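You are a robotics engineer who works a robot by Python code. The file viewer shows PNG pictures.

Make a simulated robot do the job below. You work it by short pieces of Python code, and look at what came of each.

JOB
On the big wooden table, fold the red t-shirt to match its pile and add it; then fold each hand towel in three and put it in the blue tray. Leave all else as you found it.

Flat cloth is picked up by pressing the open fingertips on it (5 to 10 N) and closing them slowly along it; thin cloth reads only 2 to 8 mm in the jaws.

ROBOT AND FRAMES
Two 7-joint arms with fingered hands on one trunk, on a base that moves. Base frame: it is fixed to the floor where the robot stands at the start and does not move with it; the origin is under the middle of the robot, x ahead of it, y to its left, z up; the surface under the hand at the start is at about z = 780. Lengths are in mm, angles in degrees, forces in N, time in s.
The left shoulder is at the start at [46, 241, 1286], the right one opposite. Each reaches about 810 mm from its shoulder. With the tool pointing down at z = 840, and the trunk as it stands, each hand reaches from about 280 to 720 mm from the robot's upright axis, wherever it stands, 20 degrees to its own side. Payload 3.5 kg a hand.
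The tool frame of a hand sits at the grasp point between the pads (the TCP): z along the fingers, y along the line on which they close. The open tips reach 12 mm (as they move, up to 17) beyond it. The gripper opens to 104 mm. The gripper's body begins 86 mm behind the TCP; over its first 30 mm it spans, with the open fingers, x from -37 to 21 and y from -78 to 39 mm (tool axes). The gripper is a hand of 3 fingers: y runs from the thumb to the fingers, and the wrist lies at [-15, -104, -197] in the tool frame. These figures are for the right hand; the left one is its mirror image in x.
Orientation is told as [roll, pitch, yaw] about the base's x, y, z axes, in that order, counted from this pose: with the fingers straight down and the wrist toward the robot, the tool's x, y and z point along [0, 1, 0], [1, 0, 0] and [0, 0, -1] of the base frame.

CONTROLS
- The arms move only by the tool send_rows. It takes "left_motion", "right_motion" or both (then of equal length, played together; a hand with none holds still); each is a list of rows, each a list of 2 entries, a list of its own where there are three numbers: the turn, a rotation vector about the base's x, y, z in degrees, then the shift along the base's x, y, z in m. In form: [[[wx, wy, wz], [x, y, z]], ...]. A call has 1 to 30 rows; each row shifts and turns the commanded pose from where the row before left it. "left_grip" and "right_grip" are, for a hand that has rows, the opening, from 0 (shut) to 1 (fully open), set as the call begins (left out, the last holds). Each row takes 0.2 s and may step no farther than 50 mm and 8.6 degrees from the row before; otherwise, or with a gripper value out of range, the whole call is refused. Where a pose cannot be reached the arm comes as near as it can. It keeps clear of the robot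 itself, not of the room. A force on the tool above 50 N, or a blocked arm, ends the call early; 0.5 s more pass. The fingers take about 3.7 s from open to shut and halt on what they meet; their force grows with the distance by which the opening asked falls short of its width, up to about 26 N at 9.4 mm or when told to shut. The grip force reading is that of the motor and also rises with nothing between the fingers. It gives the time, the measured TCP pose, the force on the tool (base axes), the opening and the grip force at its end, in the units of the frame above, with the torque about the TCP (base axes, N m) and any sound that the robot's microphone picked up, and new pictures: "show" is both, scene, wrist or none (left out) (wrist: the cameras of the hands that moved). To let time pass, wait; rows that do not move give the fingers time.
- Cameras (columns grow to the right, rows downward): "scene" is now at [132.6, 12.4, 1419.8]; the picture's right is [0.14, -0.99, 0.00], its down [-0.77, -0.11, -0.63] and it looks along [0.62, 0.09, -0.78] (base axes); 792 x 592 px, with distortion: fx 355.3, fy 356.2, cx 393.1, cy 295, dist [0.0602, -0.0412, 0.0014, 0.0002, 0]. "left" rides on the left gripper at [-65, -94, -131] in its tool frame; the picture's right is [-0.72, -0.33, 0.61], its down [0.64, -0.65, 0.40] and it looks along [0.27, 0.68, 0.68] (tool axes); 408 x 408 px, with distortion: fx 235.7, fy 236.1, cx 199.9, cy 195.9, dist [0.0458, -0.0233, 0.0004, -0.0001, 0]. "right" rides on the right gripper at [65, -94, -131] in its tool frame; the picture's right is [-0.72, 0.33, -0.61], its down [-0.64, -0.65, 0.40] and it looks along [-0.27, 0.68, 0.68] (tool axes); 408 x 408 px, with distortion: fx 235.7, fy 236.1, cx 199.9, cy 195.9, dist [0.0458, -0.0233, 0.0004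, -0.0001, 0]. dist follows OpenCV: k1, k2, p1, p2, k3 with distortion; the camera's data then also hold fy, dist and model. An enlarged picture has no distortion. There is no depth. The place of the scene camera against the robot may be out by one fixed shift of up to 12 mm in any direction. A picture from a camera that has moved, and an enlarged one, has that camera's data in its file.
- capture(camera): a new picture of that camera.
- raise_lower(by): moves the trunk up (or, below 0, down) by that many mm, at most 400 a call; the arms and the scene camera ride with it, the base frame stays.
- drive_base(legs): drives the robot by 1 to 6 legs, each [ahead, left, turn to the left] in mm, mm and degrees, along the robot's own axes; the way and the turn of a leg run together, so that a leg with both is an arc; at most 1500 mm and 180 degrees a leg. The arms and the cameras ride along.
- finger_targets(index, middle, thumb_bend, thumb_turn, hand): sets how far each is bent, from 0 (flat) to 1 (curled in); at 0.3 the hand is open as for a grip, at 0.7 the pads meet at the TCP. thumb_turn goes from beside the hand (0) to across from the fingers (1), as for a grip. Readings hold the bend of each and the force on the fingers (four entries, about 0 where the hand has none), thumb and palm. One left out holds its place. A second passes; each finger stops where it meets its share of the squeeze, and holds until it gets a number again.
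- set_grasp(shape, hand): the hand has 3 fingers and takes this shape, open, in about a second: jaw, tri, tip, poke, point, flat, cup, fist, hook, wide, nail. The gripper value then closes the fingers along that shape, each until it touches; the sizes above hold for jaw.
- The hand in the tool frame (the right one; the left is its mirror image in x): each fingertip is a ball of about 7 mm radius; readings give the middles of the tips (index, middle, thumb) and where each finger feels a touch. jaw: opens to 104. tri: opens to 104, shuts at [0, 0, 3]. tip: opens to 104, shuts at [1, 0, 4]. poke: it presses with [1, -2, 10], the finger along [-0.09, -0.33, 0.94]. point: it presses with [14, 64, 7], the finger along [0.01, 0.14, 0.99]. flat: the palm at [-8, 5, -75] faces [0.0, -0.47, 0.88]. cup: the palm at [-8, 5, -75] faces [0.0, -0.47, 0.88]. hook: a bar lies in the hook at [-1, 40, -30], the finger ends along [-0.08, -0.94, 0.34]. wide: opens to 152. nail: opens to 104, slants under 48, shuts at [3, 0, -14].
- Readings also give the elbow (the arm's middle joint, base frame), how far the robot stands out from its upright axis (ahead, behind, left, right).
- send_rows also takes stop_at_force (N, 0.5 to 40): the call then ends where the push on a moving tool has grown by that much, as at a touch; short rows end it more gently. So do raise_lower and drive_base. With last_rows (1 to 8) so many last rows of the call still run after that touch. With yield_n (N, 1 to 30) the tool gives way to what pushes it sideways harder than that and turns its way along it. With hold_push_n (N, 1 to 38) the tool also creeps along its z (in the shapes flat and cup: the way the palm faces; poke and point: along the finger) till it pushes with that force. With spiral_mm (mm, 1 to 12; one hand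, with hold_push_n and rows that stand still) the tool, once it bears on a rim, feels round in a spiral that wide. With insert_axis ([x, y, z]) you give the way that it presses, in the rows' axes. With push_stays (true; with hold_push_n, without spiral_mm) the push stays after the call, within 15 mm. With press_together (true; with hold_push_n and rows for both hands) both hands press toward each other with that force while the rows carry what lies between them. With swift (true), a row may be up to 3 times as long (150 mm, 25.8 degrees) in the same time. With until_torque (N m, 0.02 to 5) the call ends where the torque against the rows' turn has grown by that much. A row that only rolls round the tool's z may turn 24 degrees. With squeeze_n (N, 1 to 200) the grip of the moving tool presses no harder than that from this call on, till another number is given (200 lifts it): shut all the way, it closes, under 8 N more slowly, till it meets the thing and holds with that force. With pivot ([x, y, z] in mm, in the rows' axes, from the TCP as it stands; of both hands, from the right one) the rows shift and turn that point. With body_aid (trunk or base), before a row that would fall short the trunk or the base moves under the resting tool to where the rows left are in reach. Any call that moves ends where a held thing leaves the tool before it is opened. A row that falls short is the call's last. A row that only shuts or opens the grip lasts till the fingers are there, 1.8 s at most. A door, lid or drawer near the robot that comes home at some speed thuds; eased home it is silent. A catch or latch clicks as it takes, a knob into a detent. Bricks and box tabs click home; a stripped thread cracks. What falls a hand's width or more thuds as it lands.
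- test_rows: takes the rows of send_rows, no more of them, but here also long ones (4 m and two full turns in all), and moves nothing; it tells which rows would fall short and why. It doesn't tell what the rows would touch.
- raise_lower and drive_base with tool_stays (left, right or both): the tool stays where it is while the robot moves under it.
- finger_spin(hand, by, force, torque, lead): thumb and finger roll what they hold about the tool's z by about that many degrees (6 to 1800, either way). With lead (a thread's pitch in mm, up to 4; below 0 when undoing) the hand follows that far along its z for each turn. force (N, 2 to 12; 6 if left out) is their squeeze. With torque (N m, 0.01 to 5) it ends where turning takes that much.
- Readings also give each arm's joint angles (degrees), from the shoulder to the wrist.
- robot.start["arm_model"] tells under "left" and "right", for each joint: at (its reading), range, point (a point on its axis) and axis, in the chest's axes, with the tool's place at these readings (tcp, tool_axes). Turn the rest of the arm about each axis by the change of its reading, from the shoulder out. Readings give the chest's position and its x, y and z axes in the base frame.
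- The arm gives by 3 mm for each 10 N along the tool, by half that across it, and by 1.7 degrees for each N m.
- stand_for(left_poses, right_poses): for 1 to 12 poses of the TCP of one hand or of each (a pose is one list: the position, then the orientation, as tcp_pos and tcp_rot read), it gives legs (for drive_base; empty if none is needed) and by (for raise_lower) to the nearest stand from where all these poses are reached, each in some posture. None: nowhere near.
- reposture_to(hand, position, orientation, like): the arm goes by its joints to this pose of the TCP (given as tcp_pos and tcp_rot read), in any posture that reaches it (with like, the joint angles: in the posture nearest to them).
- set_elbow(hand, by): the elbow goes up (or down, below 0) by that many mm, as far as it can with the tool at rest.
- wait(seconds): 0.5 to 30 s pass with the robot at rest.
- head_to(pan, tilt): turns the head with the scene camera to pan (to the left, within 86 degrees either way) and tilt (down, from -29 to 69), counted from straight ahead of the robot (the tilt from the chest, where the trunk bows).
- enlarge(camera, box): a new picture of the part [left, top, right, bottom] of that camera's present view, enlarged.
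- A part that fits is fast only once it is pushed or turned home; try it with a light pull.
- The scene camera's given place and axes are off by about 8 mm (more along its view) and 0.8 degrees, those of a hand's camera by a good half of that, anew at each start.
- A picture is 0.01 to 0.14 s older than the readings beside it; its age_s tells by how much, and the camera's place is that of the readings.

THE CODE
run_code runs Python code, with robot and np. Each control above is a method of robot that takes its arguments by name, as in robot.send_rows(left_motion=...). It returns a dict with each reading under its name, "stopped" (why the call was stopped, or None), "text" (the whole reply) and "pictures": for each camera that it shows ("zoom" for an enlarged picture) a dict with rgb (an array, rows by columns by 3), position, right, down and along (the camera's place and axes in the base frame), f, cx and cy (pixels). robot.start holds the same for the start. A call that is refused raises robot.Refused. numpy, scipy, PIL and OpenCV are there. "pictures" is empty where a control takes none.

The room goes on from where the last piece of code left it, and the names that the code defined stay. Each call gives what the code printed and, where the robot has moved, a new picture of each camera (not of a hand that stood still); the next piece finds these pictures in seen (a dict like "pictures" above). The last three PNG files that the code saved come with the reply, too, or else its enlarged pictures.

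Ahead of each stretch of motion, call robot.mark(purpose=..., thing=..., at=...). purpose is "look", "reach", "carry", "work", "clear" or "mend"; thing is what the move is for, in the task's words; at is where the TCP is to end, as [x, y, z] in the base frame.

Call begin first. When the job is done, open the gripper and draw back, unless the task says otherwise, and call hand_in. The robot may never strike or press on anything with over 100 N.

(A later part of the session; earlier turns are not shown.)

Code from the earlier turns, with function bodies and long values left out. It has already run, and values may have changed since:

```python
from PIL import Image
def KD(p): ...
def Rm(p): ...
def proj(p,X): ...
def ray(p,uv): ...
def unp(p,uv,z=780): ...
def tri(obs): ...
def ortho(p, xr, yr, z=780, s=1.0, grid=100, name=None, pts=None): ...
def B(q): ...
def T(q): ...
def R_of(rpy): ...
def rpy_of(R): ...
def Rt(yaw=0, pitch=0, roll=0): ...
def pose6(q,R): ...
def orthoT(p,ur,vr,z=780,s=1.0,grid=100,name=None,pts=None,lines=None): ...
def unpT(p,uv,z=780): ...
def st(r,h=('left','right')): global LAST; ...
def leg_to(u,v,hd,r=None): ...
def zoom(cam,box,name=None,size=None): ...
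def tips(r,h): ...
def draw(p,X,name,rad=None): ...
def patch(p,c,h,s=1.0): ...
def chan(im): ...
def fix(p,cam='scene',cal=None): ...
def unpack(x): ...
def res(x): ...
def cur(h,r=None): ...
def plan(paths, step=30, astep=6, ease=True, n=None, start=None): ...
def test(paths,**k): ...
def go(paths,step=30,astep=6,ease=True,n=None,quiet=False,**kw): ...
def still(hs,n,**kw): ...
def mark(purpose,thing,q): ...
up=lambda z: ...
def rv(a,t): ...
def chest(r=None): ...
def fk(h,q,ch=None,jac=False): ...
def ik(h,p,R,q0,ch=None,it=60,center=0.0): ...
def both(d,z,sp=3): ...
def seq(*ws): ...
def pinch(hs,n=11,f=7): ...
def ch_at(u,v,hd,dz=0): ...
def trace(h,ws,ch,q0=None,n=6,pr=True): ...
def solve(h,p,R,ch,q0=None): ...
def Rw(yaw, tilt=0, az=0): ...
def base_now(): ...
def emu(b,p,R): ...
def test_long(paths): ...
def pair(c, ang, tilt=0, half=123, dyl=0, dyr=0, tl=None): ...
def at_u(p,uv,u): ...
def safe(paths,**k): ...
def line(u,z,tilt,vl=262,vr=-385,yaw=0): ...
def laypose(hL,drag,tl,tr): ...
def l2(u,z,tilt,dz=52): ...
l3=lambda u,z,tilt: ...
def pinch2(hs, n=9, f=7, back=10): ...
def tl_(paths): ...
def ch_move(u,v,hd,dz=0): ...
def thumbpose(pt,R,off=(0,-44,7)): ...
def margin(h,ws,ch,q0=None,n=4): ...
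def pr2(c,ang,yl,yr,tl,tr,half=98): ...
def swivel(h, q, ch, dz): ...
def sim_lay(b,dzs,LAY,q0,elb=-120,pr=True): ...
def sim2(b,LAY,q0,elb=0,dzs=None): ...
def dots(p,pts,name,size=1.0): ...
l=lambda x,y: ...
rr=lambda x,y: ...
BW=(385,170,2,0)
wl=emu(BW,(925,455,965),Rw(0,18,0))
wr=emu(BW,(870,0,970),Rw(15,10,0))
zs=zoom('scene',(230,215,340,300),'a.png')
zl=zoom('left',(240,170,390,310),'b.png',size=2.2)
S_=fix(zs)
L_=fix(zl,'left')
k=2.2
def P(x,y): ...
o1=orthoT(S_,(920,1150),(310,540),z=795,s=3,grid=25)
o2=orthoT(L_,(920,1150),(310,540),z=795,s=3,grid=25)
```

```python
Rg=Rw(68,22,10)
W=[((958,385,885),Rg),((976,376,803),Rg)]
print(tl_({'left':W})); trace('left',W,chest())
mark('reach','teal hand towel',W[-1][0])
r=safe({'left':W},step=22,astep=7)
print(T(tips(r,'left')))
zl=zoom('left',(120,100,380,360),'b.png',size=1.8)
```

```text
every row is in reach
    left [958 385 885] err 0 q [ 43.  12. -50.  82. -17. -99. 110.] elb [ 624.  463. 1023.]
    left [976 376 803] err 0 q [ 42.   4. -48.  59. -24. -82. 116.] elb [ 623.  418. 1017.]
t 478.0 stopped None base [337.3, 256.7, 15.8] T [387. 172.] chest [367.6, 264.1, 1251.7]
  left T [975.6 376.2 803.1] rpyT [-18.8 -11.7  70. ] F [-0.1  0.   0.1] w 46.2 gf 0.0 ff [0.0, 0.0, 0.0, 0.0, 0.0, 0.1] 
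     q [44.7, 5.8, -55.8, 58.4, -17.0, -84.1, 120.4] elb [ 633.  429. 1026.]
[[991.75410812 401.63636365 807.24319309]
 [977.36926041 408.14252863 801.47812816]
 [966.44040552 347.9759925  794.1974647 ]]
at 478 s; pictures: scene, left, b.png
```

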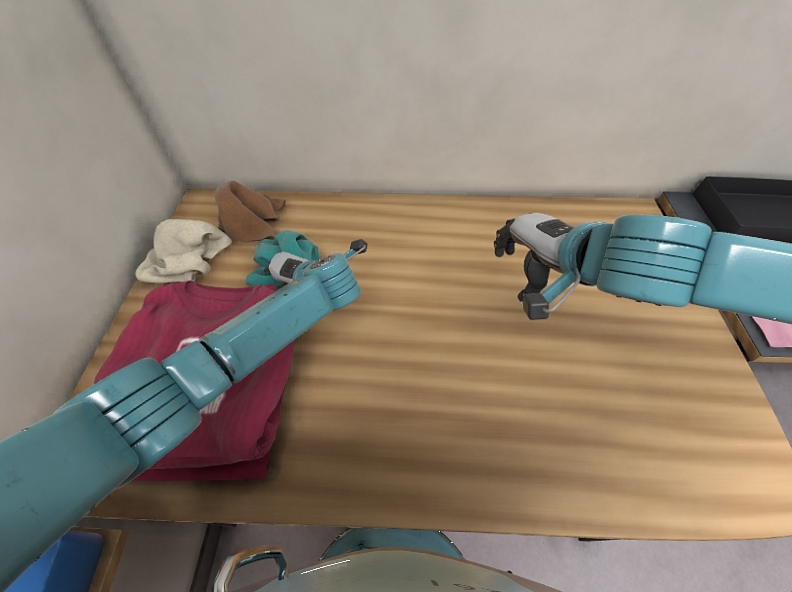

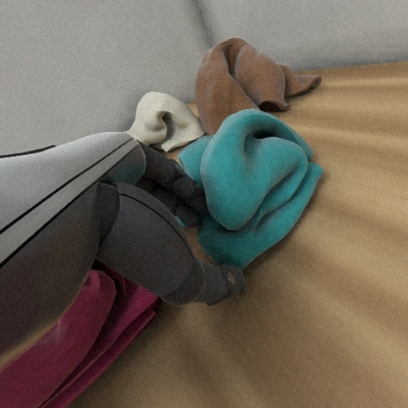

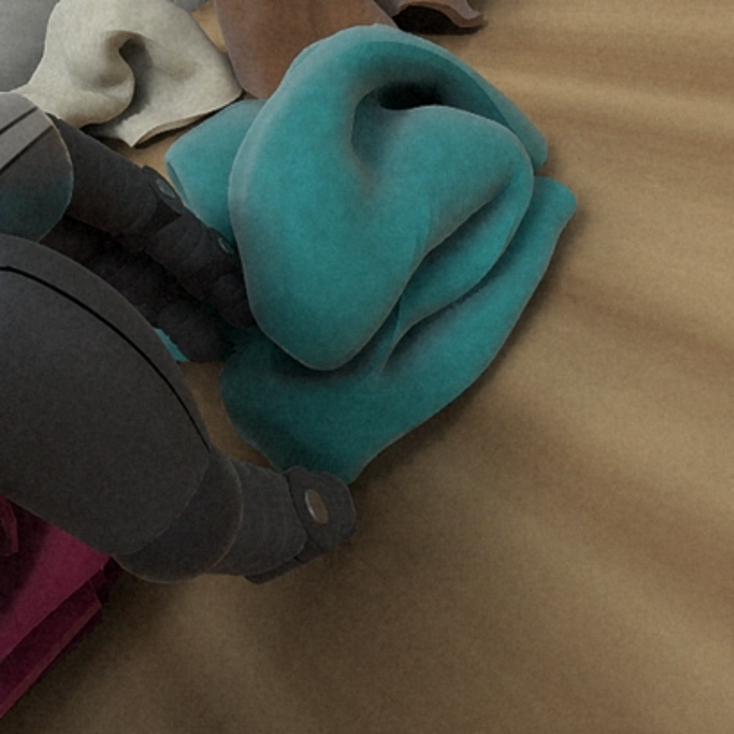

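```python
r=still(['left'],11,hold_push_n=3,left_grip=0)
p,R=cur('left')
mark('carry','teal hand towel',(900,200,1180))
W=[(p+[0,-15,80],None),((950,300,1020),Rw(45,22,10)),((900,210,1180),Rw(10,30,0))]
r=safe({'left':W},step=28,astep=6)
zs=zoom('scene',(230,60,560,420),'a.png')
```

```text
t 483.2 stopped None base [337.3, 256.7, 15.8] T [387. 172.] chest [367.5, 264.0, 1251.7]
  left T [978.2 376.5 798. ] rpyT [-18.8 -11.7  69.9] F [-0.1  0.4  3.4] w 0.0 gf 26.1 ff [0.0, 0.0, 0.1, 0.0, 0.1, 0.0] 
     q [45.1, 5.0, -55.7, 55.9, -17.3, -82.6, 120.9] elb [ 634.  425. 1027.]
t 487.2 stopped None base [337.3, 256.7, 15.8] T [387. 172.] chest [367.6, 264.0, 1252.2]
  left T [ 899.4  209.5 1179.1] rpyT [ -5.6 -29.   11.4] F [ 0.2  0.3 -0.9] w 0.0 gf 3.2 ff [0.1, 0.0, 0.0, 0.1, 0.1, 0.1] 
     q [72.2, 7.5, -58.4, 116.8, 2.7, -114.1, 66.5] elb [ 711.  440. 1145.]
at 488 s; pictures: scene, left, a.png
```

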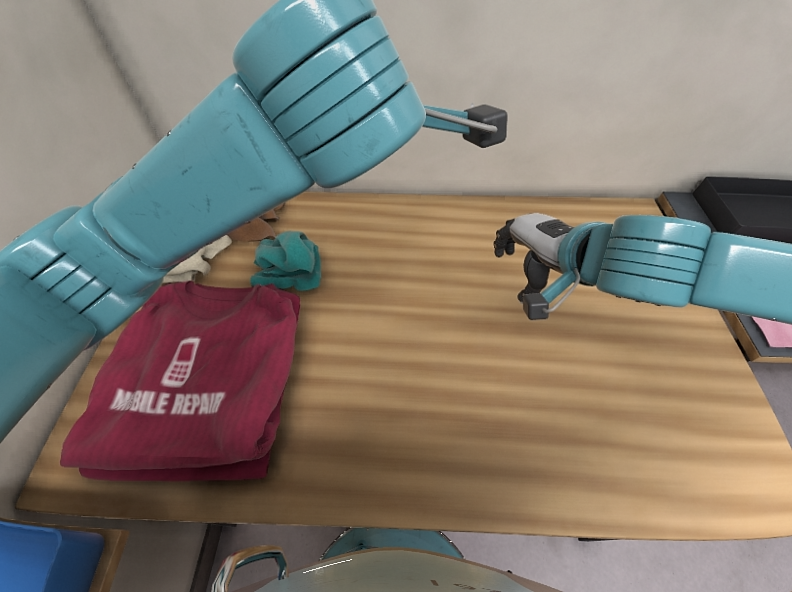

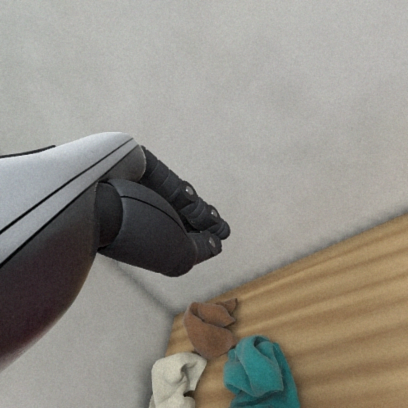

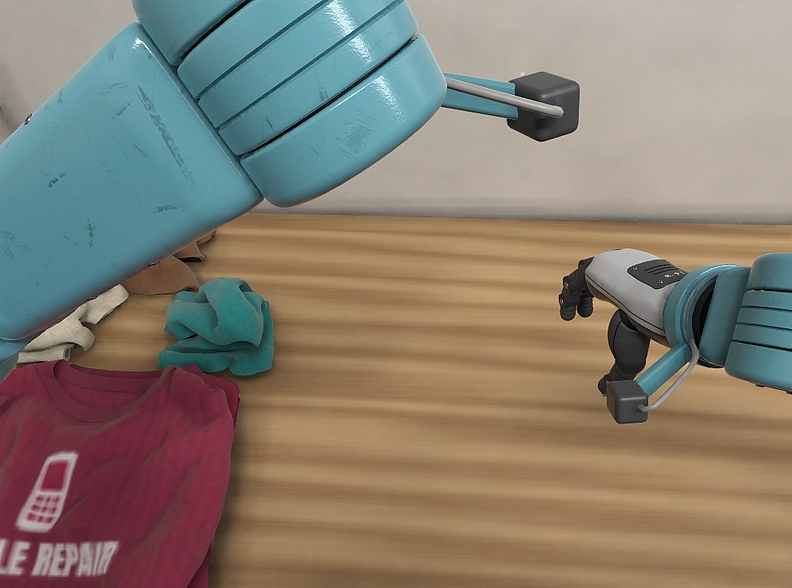

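```python
zs=zoom('scene',(230,215,340,300),'a.png')
zl=zoom('left',(190,300,320,408),'b.png',size=2.2)
print(zl['rgb'].shape)
```

```text
(408, 408, 3)
at 490 s; pictures: a.png, b.png
```

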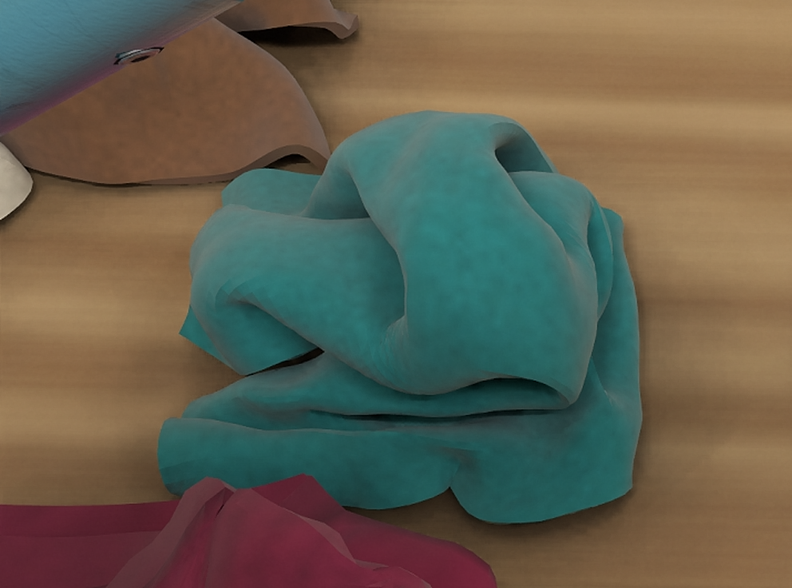

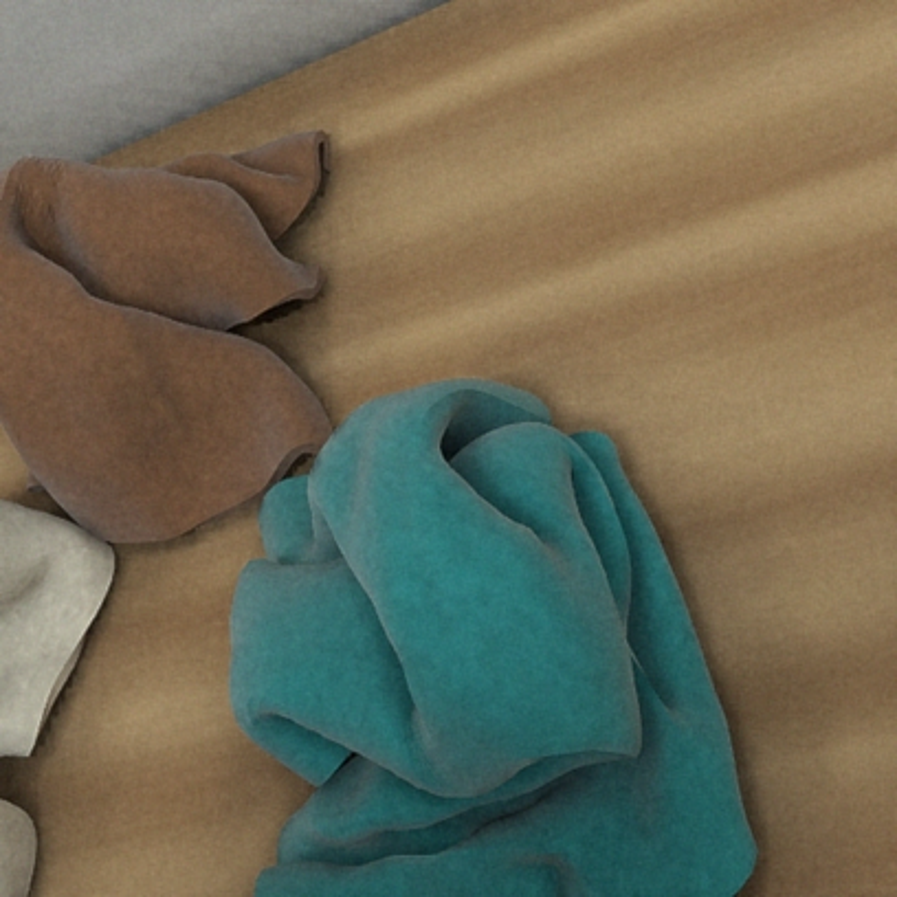

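```python
S_=fix(zs); L_=fix(zl,'left'); k=2.2
print('B tip',unpT(S_,(180,335),784),'roll foot',unpT(S_,(245,372),785),unpT(S_,(320,350),785),'brown',unpT(S_,(250,178),784),unpT(S_,(150,184),784))
for nm,a,b in [('foot',(245,372),P(318,785)),('far-left tip',(228,190),P(266,497)),('roll far',(220,210),P(250,562)),('loop',(572,402),P(638,753)),('hole',(497,158),P(443,447))]:
    X,e=tri([(S_,a),(L_,b)]); print(nm,np.round(T(X)),e)
o1=orthoT(S_,(920,1150),(310,540),z=790,s=3,grid=25); o2=orthoT(L_,(920,1150),(310,540),z=790,s=3,grid=25)
Image.fromarray(np.hstack([o1,o2])).save('o.png')
```

```text
B tip [[1032.1  489.4  784. ]] roll foot [[1016.9  464.9  785. ]] [[1026.4  443.6  785. ]] brown [[1100.   483.2  784. ]] [[1096.3  515.5  784. ]]
foot [1007.  459.  799.] [array([-2.9, -3.3]), array([1.9, 1.7])]
far-left tip [1106.  496.  775.] [array([-4.9, -7.2]), array([3. , 2.9])]
roll far [1066.  479.  807.] [array([-3.2, -4.4]), array([2. , 1.9])]
loop [993. 357. 806.] [array([-4.5, -4.4]), array([3.4, 2.3])]
hole [1053.  381.  847.] [array([-4.5, -6.1]), array([3.2, 2.5])]
at 490 s; pictures: o.png
```

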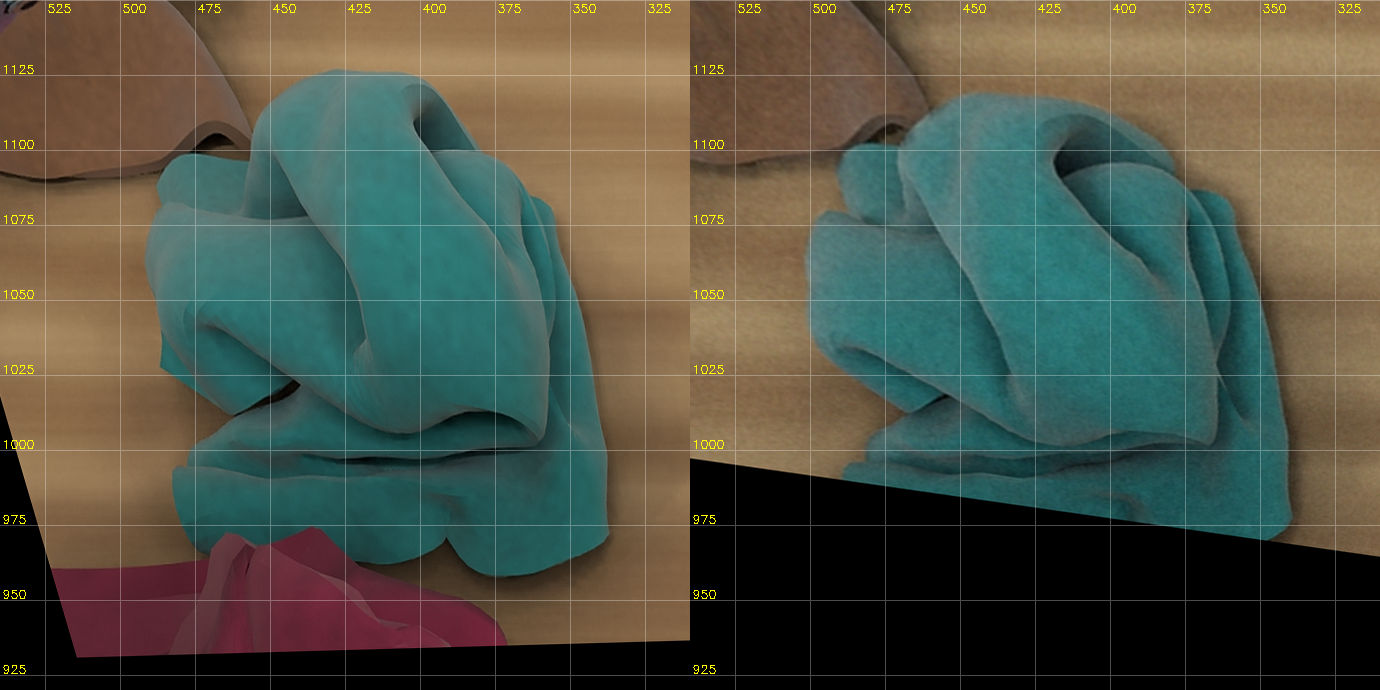

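```python
mark('mend','teal hand towel',(1044,470,800))
r=st(robot.raise_lower(by=-80)); print(r['chest axes'])
Rg=Rw(-8,6,0)
W=[((1000,420,960),Rw(-2,14,0)),((1040,468,870),Rg),((1044,470,806),Rg)]
print(tl_({'left':W})); trace('left',W,chest())
```

```text
t 491.8 stopped None base [337.3, 256.7, 15.8] T [387. 172.] chest [388.6, 270.2, 1172.4]
  left T [ 899.1  210.  1099.9] rpyT [ -6.  -29.4  11.9] F [0.  0.1 0. ] w 0.0 gf 3.0 ff [0.0, 0.0, 0.0, 0.0, 0.0, 0.0] 
     q [56.5, -8.5, -43.4, 121.1, -24.0, -113.4, 39.0] elb [685. 360. 985.]
  right T [869.8   5.6 891.7] rpyT [-2.4 -9.7 15.7] F [-0.1  0.2 -0.4] w 63.2 gf 0.0 ff [0.0, 0.0, 0.0, 0.0, 0.1, 0.0] 
     q [43.7, 50.6, -49.5, 131.8, 23.8, -76.8, 50.4] elb [ 613. -280. 1009.]
[[0.9513, 0.2661, -0.1554], [-0.2694, 0.963, -0.0002], [0.1496, 0.0421, 0.9879]]
every row is in reach
    left [1000  420  960] err 0 q [ 47.  21. -18. 104.  18. -83.  18.] elb [642. 523. 961.]
    left [1040  468  870] err 0 q [ 51.  24. -22.  77.  31. -68.   4.] elb [652. 538. 980.]
    left [1044  470  806] err 0 q [ 49.  23. -24.  69.  31. -57.   2.] elb [645. 531. 969.]
at 492 s; pictures: scene, right, left
```

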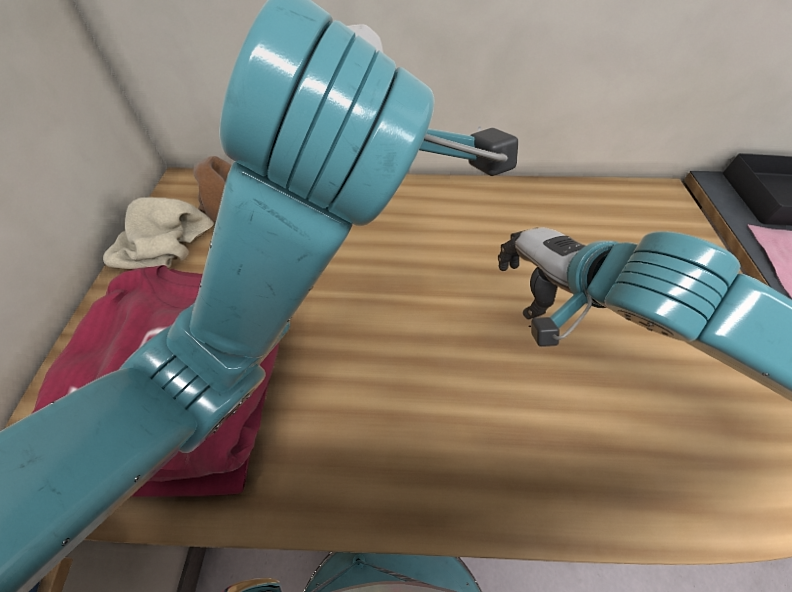

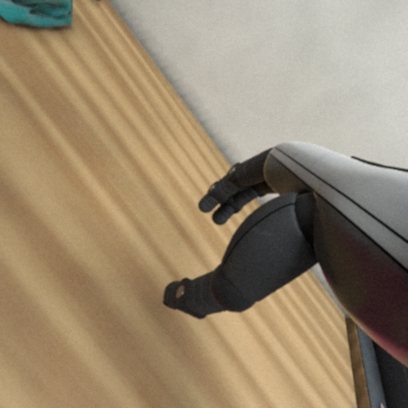

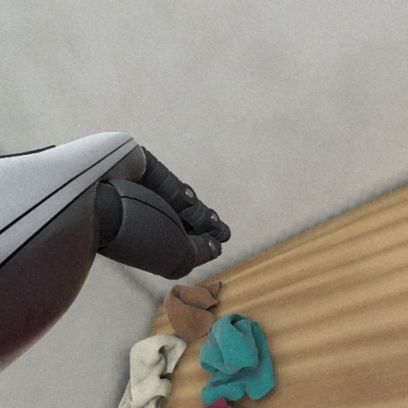

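```python
r=safe({'left':W},step=30,astep=6,left_grip=.47)
print(T(tips(r,'left')))
zl=zoom('left',(120,100,380,360),'b.png',size=1.8)
```

```text
t 495.5 stopped None base [337.3, 256.7, 15.8] T [387. 172.] chest [389.5, 270.2, 1171.9]
  left T [1044.4  470.3  804.6] rpyT [ 0.8 -5.9 -7.9] F [ 0.1 -0.   0.7] w 49.0 gf 0.1 ff [0.0, 0.0, 0.0, 0.0, 0.0, 0.0] 
     q [48.8, 24.0, -25.5, 68.6, 31.6, -56.2, 2.9] elb [646. 534. 970.]
[[1074.48348326  460.57633944  803.92040192]
 [1077.83208384  477.57714925  804.16400008]
 [1011.49326734  476.56831708  798.55296775]]
at 496 s; pictures: scene, left, b.png
```

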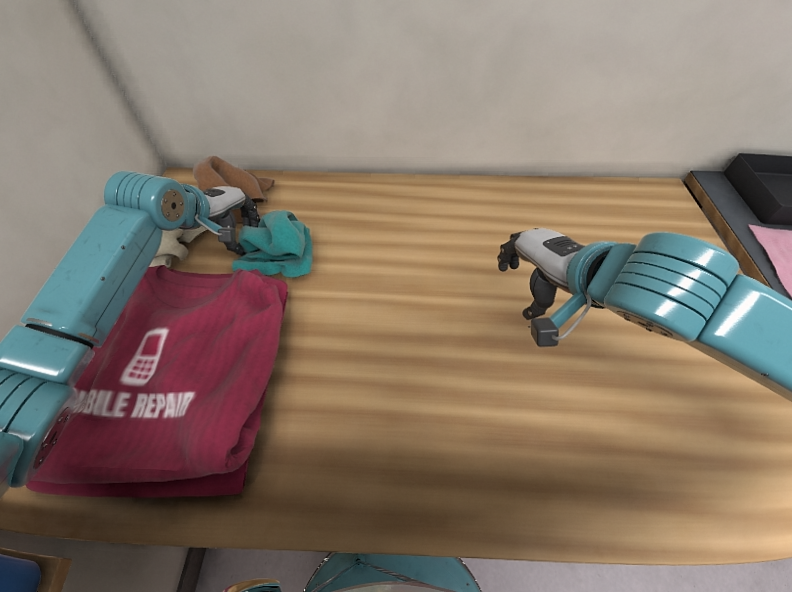

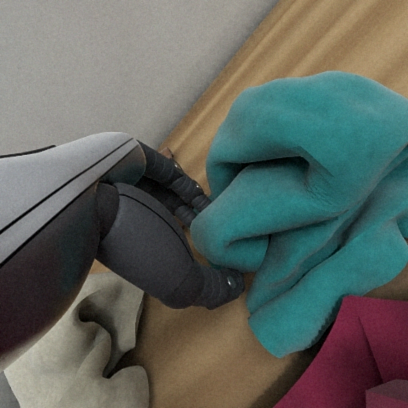

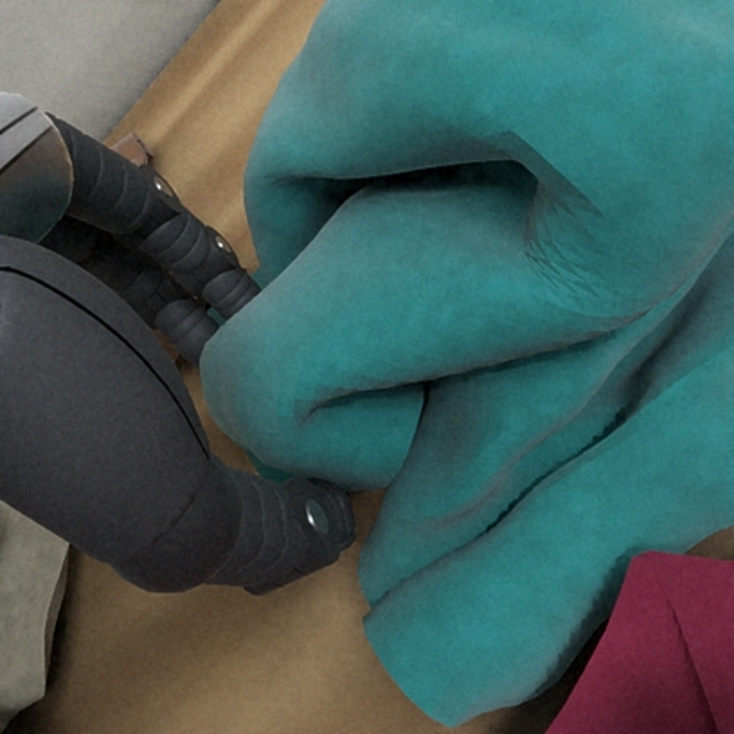

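```python
r=safe({'left':[((1044,464,799),Rw(-8,4,0))]},step=6)
r=pinch(['left'],n=11,f=6)
p,R=cur('left')
mark('carry','teal hand towel',(900,150,1150))
r=safe({'left':[(p+[0,-25,85],None)]},step=20)
print(r['left_fingertips'])
```

```text
t 496.3 stopped None base [337.3, 256.7, 15.8] T [387. 172.] chest [389.5, 270.1, 1171.8]
  left T [1043.9  463.5  799.4] rpyT [ 0.7 -3.7 -8.3] F [0.8 1.1 0.1] w 49.0 gf 0.0 ff [0.0, 0.0, 0.0, 0.1, 0.1, 0.1] 
     q [50.3, 22.8, -26.4, 66.3, 31.8, -57.6, 2.4] elb [653. 528. 973.]
t 497.4 stopped None base [337.3, 256.7, 15.8] T [387. 172.] chest [389.0, 269.9, 1171.9]
  left T [1044.4  463.6  794.4] rpyT [ 0.7 -3.7 -8.3] F [-0.2  0.7  6.2] w 49.6 gf 0.1 ff [0.1, 0.0, 0.1, 0.0, 5.2, 0.0] 
     q [50.3, 22.5, -26.4, 65.0, 31.8, -56.7, 2.0] elb [653. 526. 973.]
t 502.2 stopped None base [337.3, 256.7, 15.8] T [387. 172.] chest [388.8, 269.9, 1171.9]
  left T [1045.3  463.9  794.5] rpyT [ 0.7 -4.  -8.3] F [-0.3  1.3  6.9] w 0.0 gf 25.7 ff [0.0, 0.1, 0.0, 0.0, 0.0, 0.0] 
     q [50.3, 22.4, -26.4, 64.9, 31.7, -56.3, 1.9] elb [653. 526. 973.]
t 503.8 stopped None base [337.3, 256.7, 15.8] T [387. 172.] chest [389.5, 270.2, 1171.8]
  left T [1044.8  438.3  876.5] rpyT [ 0.7 -3.7 -8.2] F [ 0.2  0.3 -0.6] w 0.0 gf 26.0 ff [0.0, 0.0, 0.0, 0.0, 0.0, 0.1] 
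     q [54.9, 22.5, -26.2, 75.8, 30.2, -70.4, 7.9] elb [668. 527. 990.]
[[-7.2, 3.2, 4.5], [12.2, -0.4, 4.0], [0.1, -12.9, 3.5]]
at 504 s; pictures: scene, left
```

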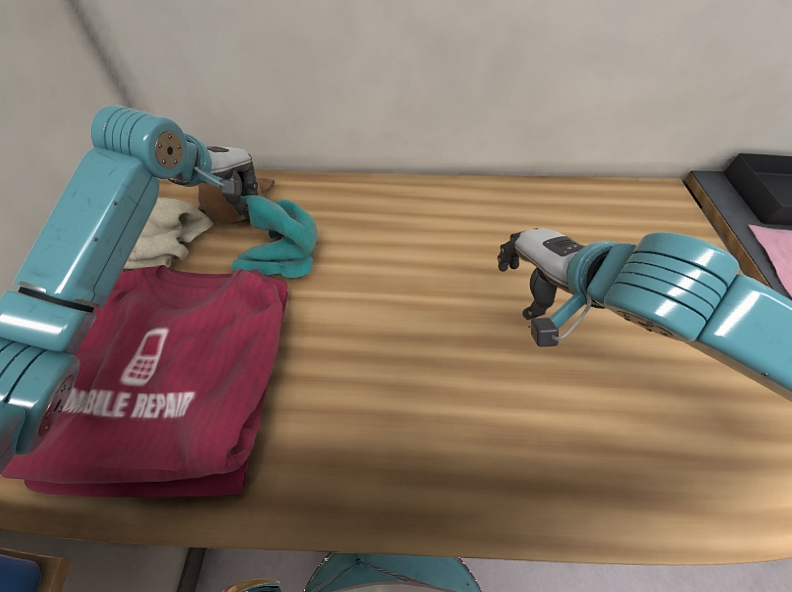

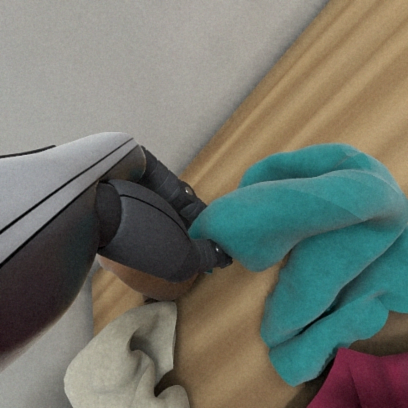

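```python
W=[((1040,370,1010),Rw(-15,18,-15)),((980,250,1130),Rw(-30,38,-30)),((900,160,1190),Rw(-40,50,-40))]
print(tl_({'left':W})); trace('left',W,chest())
r=safe({'left':W},step=28,astep=6)
zs=zoom('scene',(250,0,560,400),'a.png')
```

```text
every row is in reach
    left [1040  370 1010] err 0 q [ 60.  24. -28.  94.  33. -74.  14.] elb [ 681.  533. 1011.]
    left [ 980  250 1130] err 0 q [ 63.  21. -31. 113.  34. -69.  21.] elb [ 693.  519. 1019.]
    left [ 900  160 1190] err 0 q [ 65.  16. -37. 126.  28. -67.  30.] elb [ 706.  489. 1023.]
t 508.2 stopped None base [337.3, 256.7, 15.8] T [387. 172.] chest [389.5, 270.1, 1171.6]
  left T [ 900.   159.8 1189.4] rpyT [ -0.1 -50.2 -40.4] F [-0.4 -0.1 -1.9] w 0.0 gf 26.0 ff [0.0, 0.0, 0.0, 0.1, 0.0, 0.0] 
     q [62.9, 13.1, -34.5, 125.7, 28.1, -68.3, 26.4] elb [ 703.  477. 1012.]
at 509 s; pictures: scene, left, a.png
```

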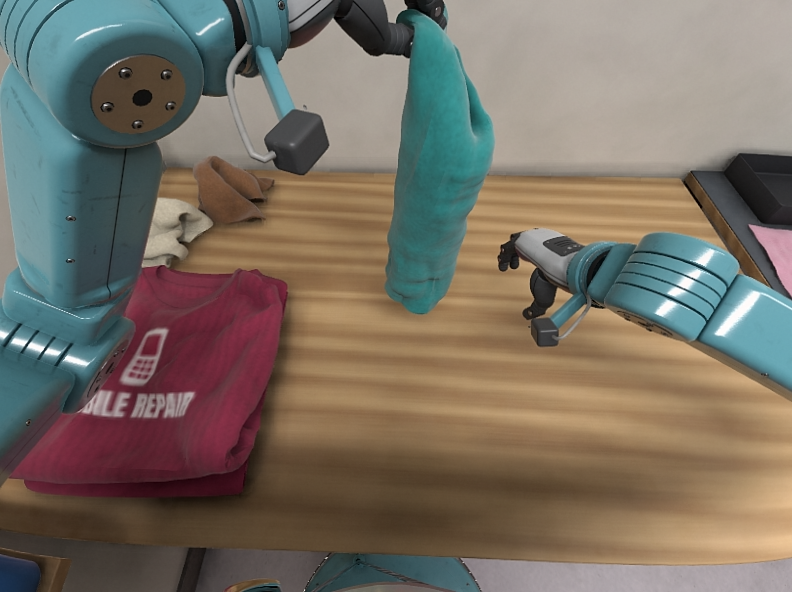

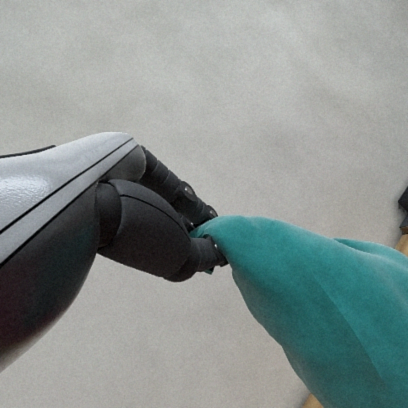

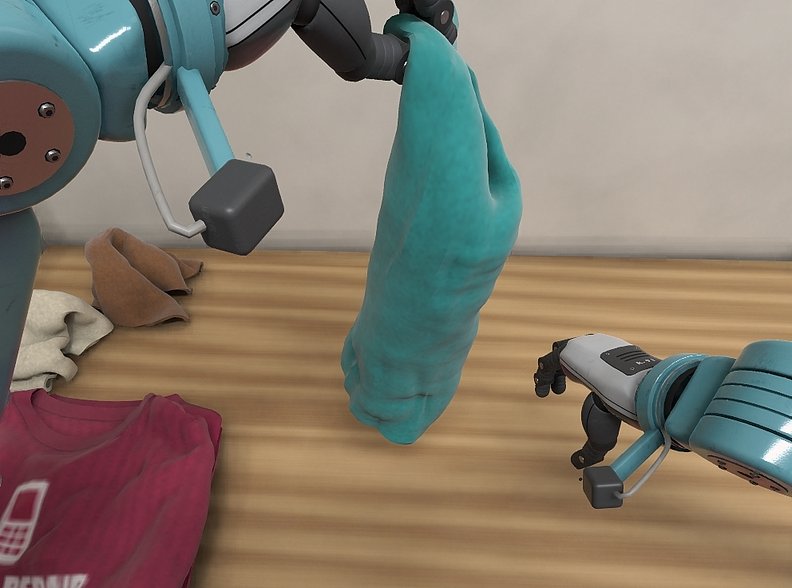

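```python
pr=robot.capture(camera='right')['pictures']['right']; Image.fromarray(pr['rgb']).resize((816,816),Image.BICUBIC).save('b.png')
zs=zoom('scene',(350,170,520,330),'a.png')
zs2=zoom('scene',(360,0,540,190),'c.png')
```

```text
at 514 s; pictures: b.png, a.png, c.png
```

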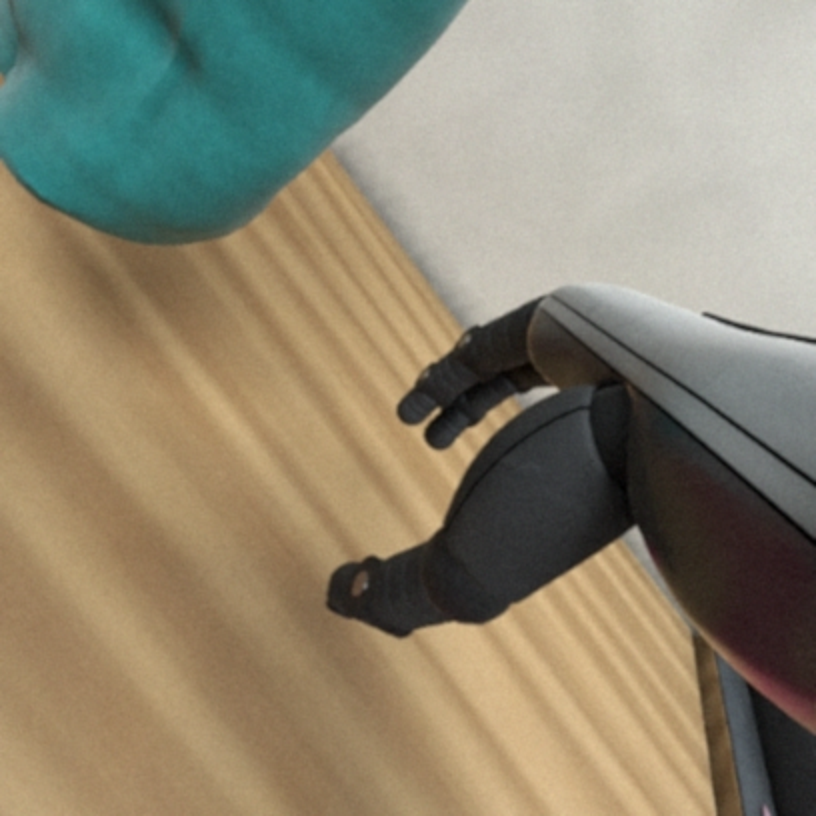

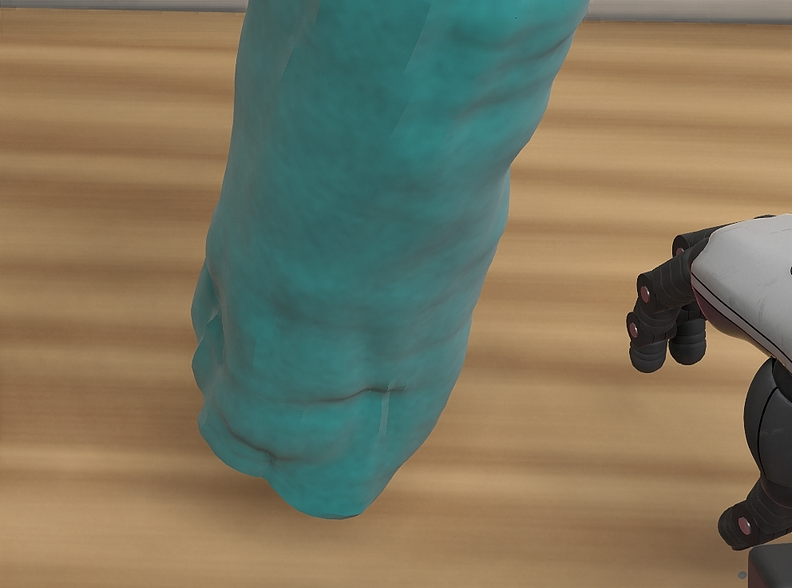

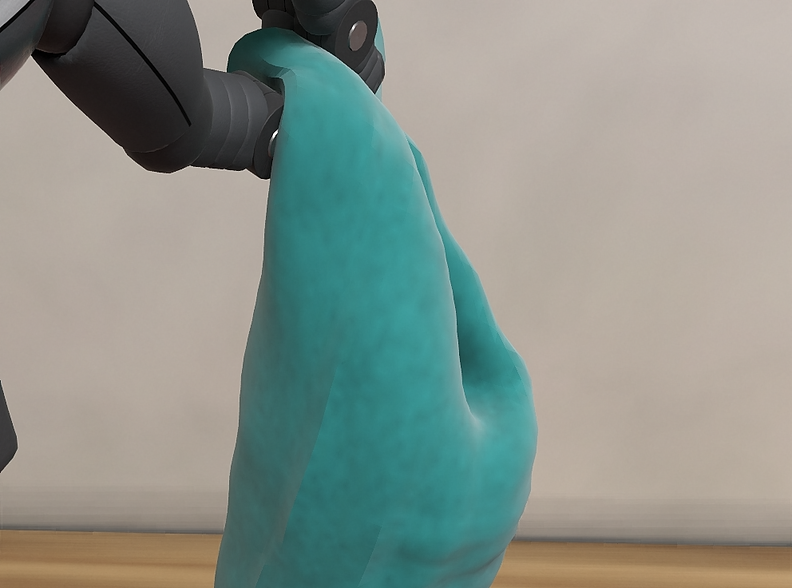

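```python
WL=[((985,270,1150),Rw(-30,45,-30)),((975,245,1100),Rw(-32,42,-32)),((920,95,970),Rw(-48,32,-48)),((865,-60,835),Rw(-60,22,-60))]
WR=[((865,-80,920),None),((860,-130,930),None),((855,-210,950),None),((850,-290,960),Rw(15,15,0))]
print(tl_({'left':WL,'right':WR})); trace('left',WL,chest())
mark('work','teal hand towel',WL[-1][0])
r=safe({'left':WL,'right':WR},step=28,astep=6)
zs=zoom('scene',(280,180,600,420),'a.png')
```

```text
every row is in reach
    left [ 985  270 1150] err 0 q [ 62.  27. -31. 115.  35. -60.  23.] elb [ 681.  547. 1022.]
    left [ 975  245 1100] err 0 q [ 58.  27. -36. 116.  32. -58.  24.] elb [ 671.  543. 1004.]
    left [920  95 970] err 0 q [ 55.  14. -54. 105.  29. -51.  20.] elb [674. 472. 972.]
    left [865 -60 835] err 0 q [ 55.  -9. -71.  72.  29. -38.  13.] elb [671. 347. 971.]
t 521.6 stopped None base [337.3, 256.7, 15.8] T [387. 172.] chest [389.6, 270.1, 1171.6]
  left T [865.4 -59.9 835.4] rpyT [  0.4 -22.3 -59.7] F [ 0.1  0.4 -0.2] w 0.0 gf 25.9 ff [0.0, 0.0, 0.0, 0.1, 0.0, 0.1] 
     q [61.7, -7.5, -80.7, 72.0, 28.0, -34.3, 26.0] elb [692. 356. 993.]
  right T [ 850.1 -290.9  959.2] rpyT [ -4.2 -14.4  15.5] F [ 0.1 -0.  -0.3] w 63.2 gf 0.0 ff [0.0, 0.0, 0.0, 0.0, 0.1, 0.0] 
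     q [29.7, 113.1, -48.4, 115.9, 97.2, -6.6, -1.9] elb [ 465. -353. 1267.]
at 522 s; pictures: scene, right, left, a.png
```

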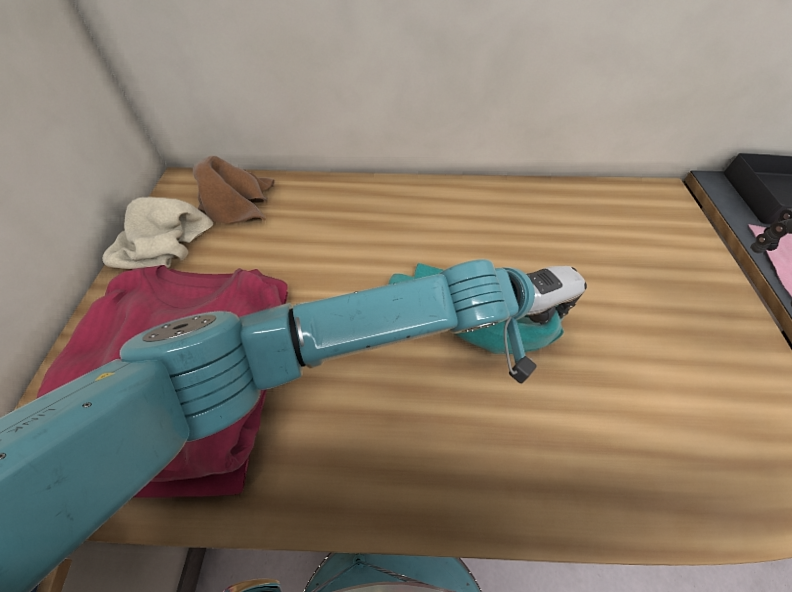

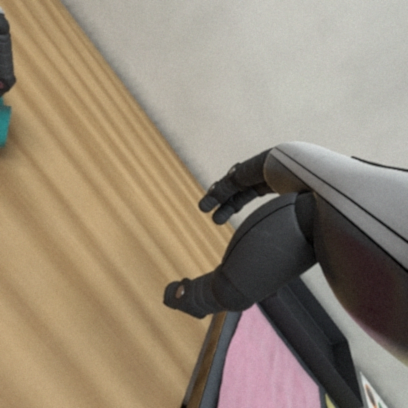

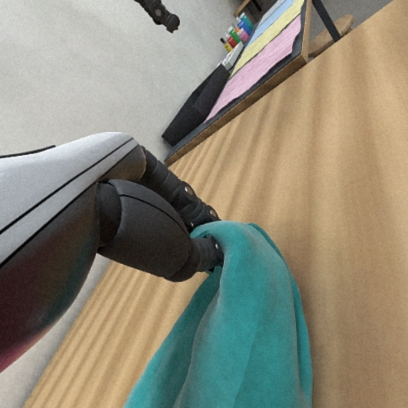

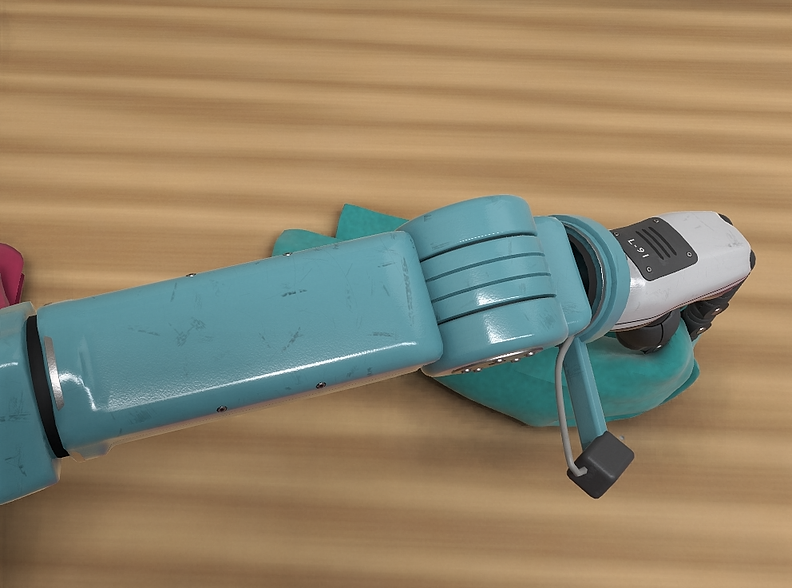

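```python
mark('clear','teal hand towel',(880,230,950))
r=still(['left'],5,left_grip=.5)
r=safe({'left':[((865,-50,900),None),((860,230,960),Rw(-25,12,-25))]},step=35,astep=6)
zs=zoom('scene',(350,220,610,400),'a.png')
orthoT(fix(zs),(740,1100),(-150,280),z=790,s=2.2,grid=50,name='o.png')
```

```text
t 523.9 stopped None base [337.3, 256.7, 15.8] T [387. 172.] chest [389.5, 270.2, 1171.6]
  left T [865.2 -59.4 835.5] rpyT [  0.4 -22.3 -59.7] F [ 0.1  0.1 -0.4] w 51.5 gf 0.1 ff [0.1, 0.0, 0.0, 0.1, 0.1, 0.0] 
     q [61.7, -7.5, -80.6, 72.1, 28.2, -34.3, 25.8] elb [692. 356. 993.]
t 526.8 stopped None base [337.3, 256.7, 15.8] T [387. 172.] chest [389.6, 270.1, 1171.7]
  left T [859.6 230.8 959.7] rpyT [  0.1 -12.  -25.3] F [ 0.2 -0.1  0.3] w 51.8 gf 0.1 ff [0.0, 0.1, 0.0, 0.0, 0.0, 0.0] 
     q [74.3, 34.7, -71.8, 127.7, 33.9, -78.9, 58.9] elb [ 688.  573. 1067.]
at 527 s; pictures: scene, left, a.png, o.png
```

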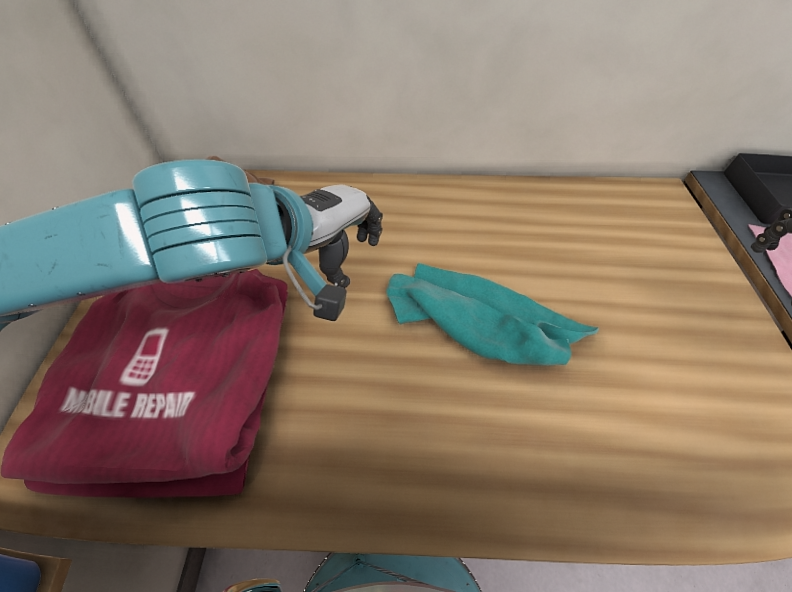

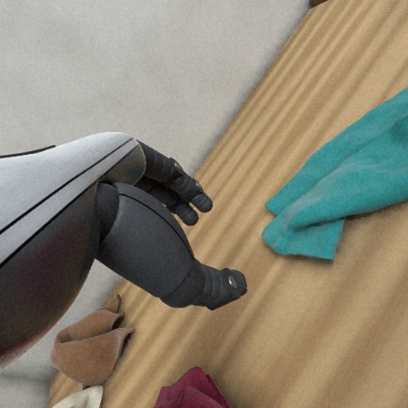

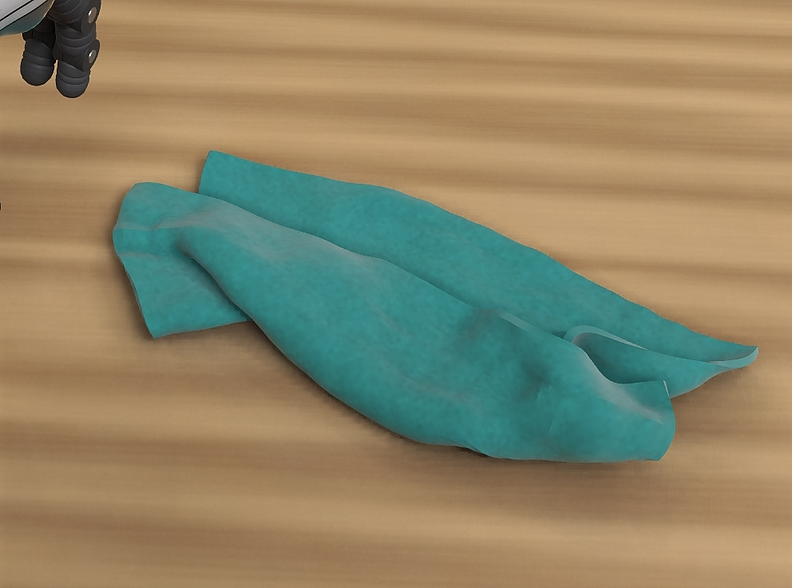

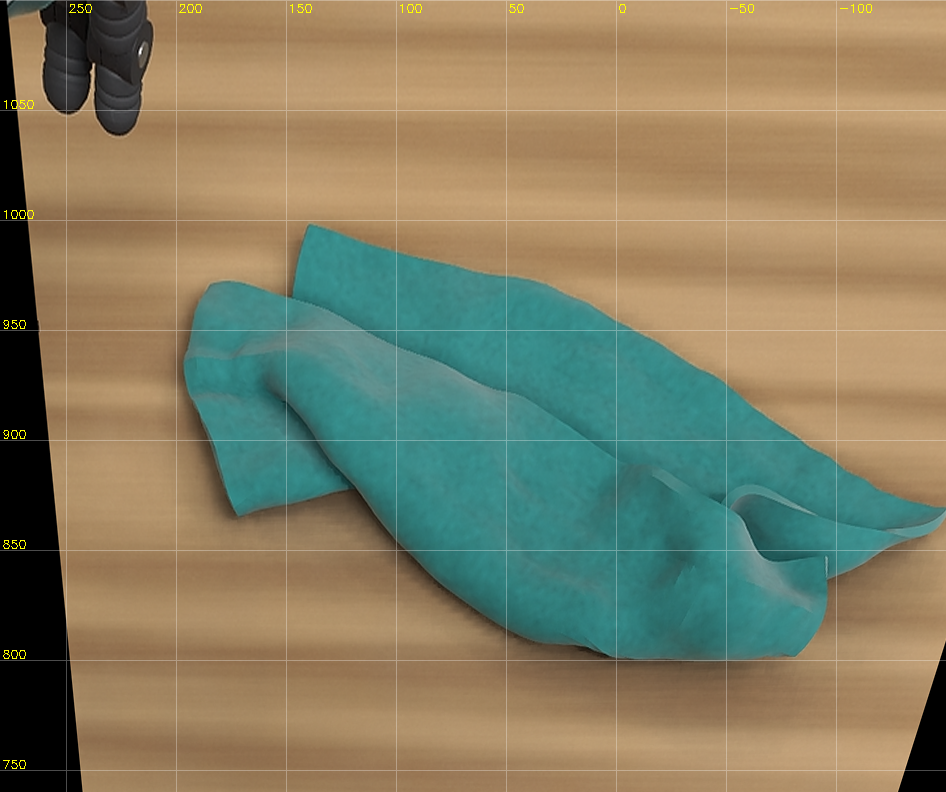

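```python
PL=((984,123,800),Rw(-14,2,-14)); PR=((873,-126,800),Rw(-22,2,-22))
a={'left':((972,128,860),PL[1]),'right':((865,-130,860),PR[1])}
print(tl_(seq(a,{'left':PL,'right':PR})))
for h,P_ in (('left',PL),('right',PR)): trace(h,[a[h],P_],chest())
mark('reach','teal hand towel',(928,0,800))
r=safe(seq(a),step=30,astep=6,left_grip=.3,right_grip=.36)
zl=zoom('left',(170,150,408,408),'b.png',size=1.8); zr=zoom('right',(0,150,238,408),'c.png',size=1.8)
```

```text
every row is in reach
    left [972 128 860] err 0 q [ 74.   3. -77.  75.  31. -70.  56.] elb [ 729.  413. 1048.]
    left [984 123 800] err 0 q [ 70.  -1. -78.  62.  28. -61.  55.] elb [ 717.  390. 1026.]
    right [ 865 -130  860] err 0 q [ 48.  65. -56. 127.  28. -84.  82.] elb [ 587. -325. 1063.]
    right [ 873 -126  800] err 0 q [ 43.  60. -59. 119.  19. -78.  84.] elb [ 588. -312. 1035.]
t 528.8 stopped None base [337.3, 256.7, 15.8] T [387. 172.] chest [389.2, 270.2, 1172.3]
  left T [972.1 127.2 859.4] rpyT [  0.1  -1.8 -13.9] F [0.3 0.2 0.4] w 30.7 gf 0.1 ff [0.0, 0.1, 0.0, 0.1, 0.0, 0.0] 
     q [74.3, 2.4, -77.0, 73.9, 31.5, -70.2, 56.0] elb [ 729.  410. 1049.]
  right T [ 865.1 -130.   860.5] rpyT [  0.2  -2.2 -21.9] F [-0.  -0.1 -0.1] w 36.3 gf 0.0 ff [0.0, 0.0, 0.0, 0.1, 0.0, 0.0] 
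     q [50.9, 66.1, -60.1, 127.3, 27.9, -83.0, 83.6] elb [ 589. -327. 1071.]
at 529 s; pictures: scene, right, left, b.png, c.png
```

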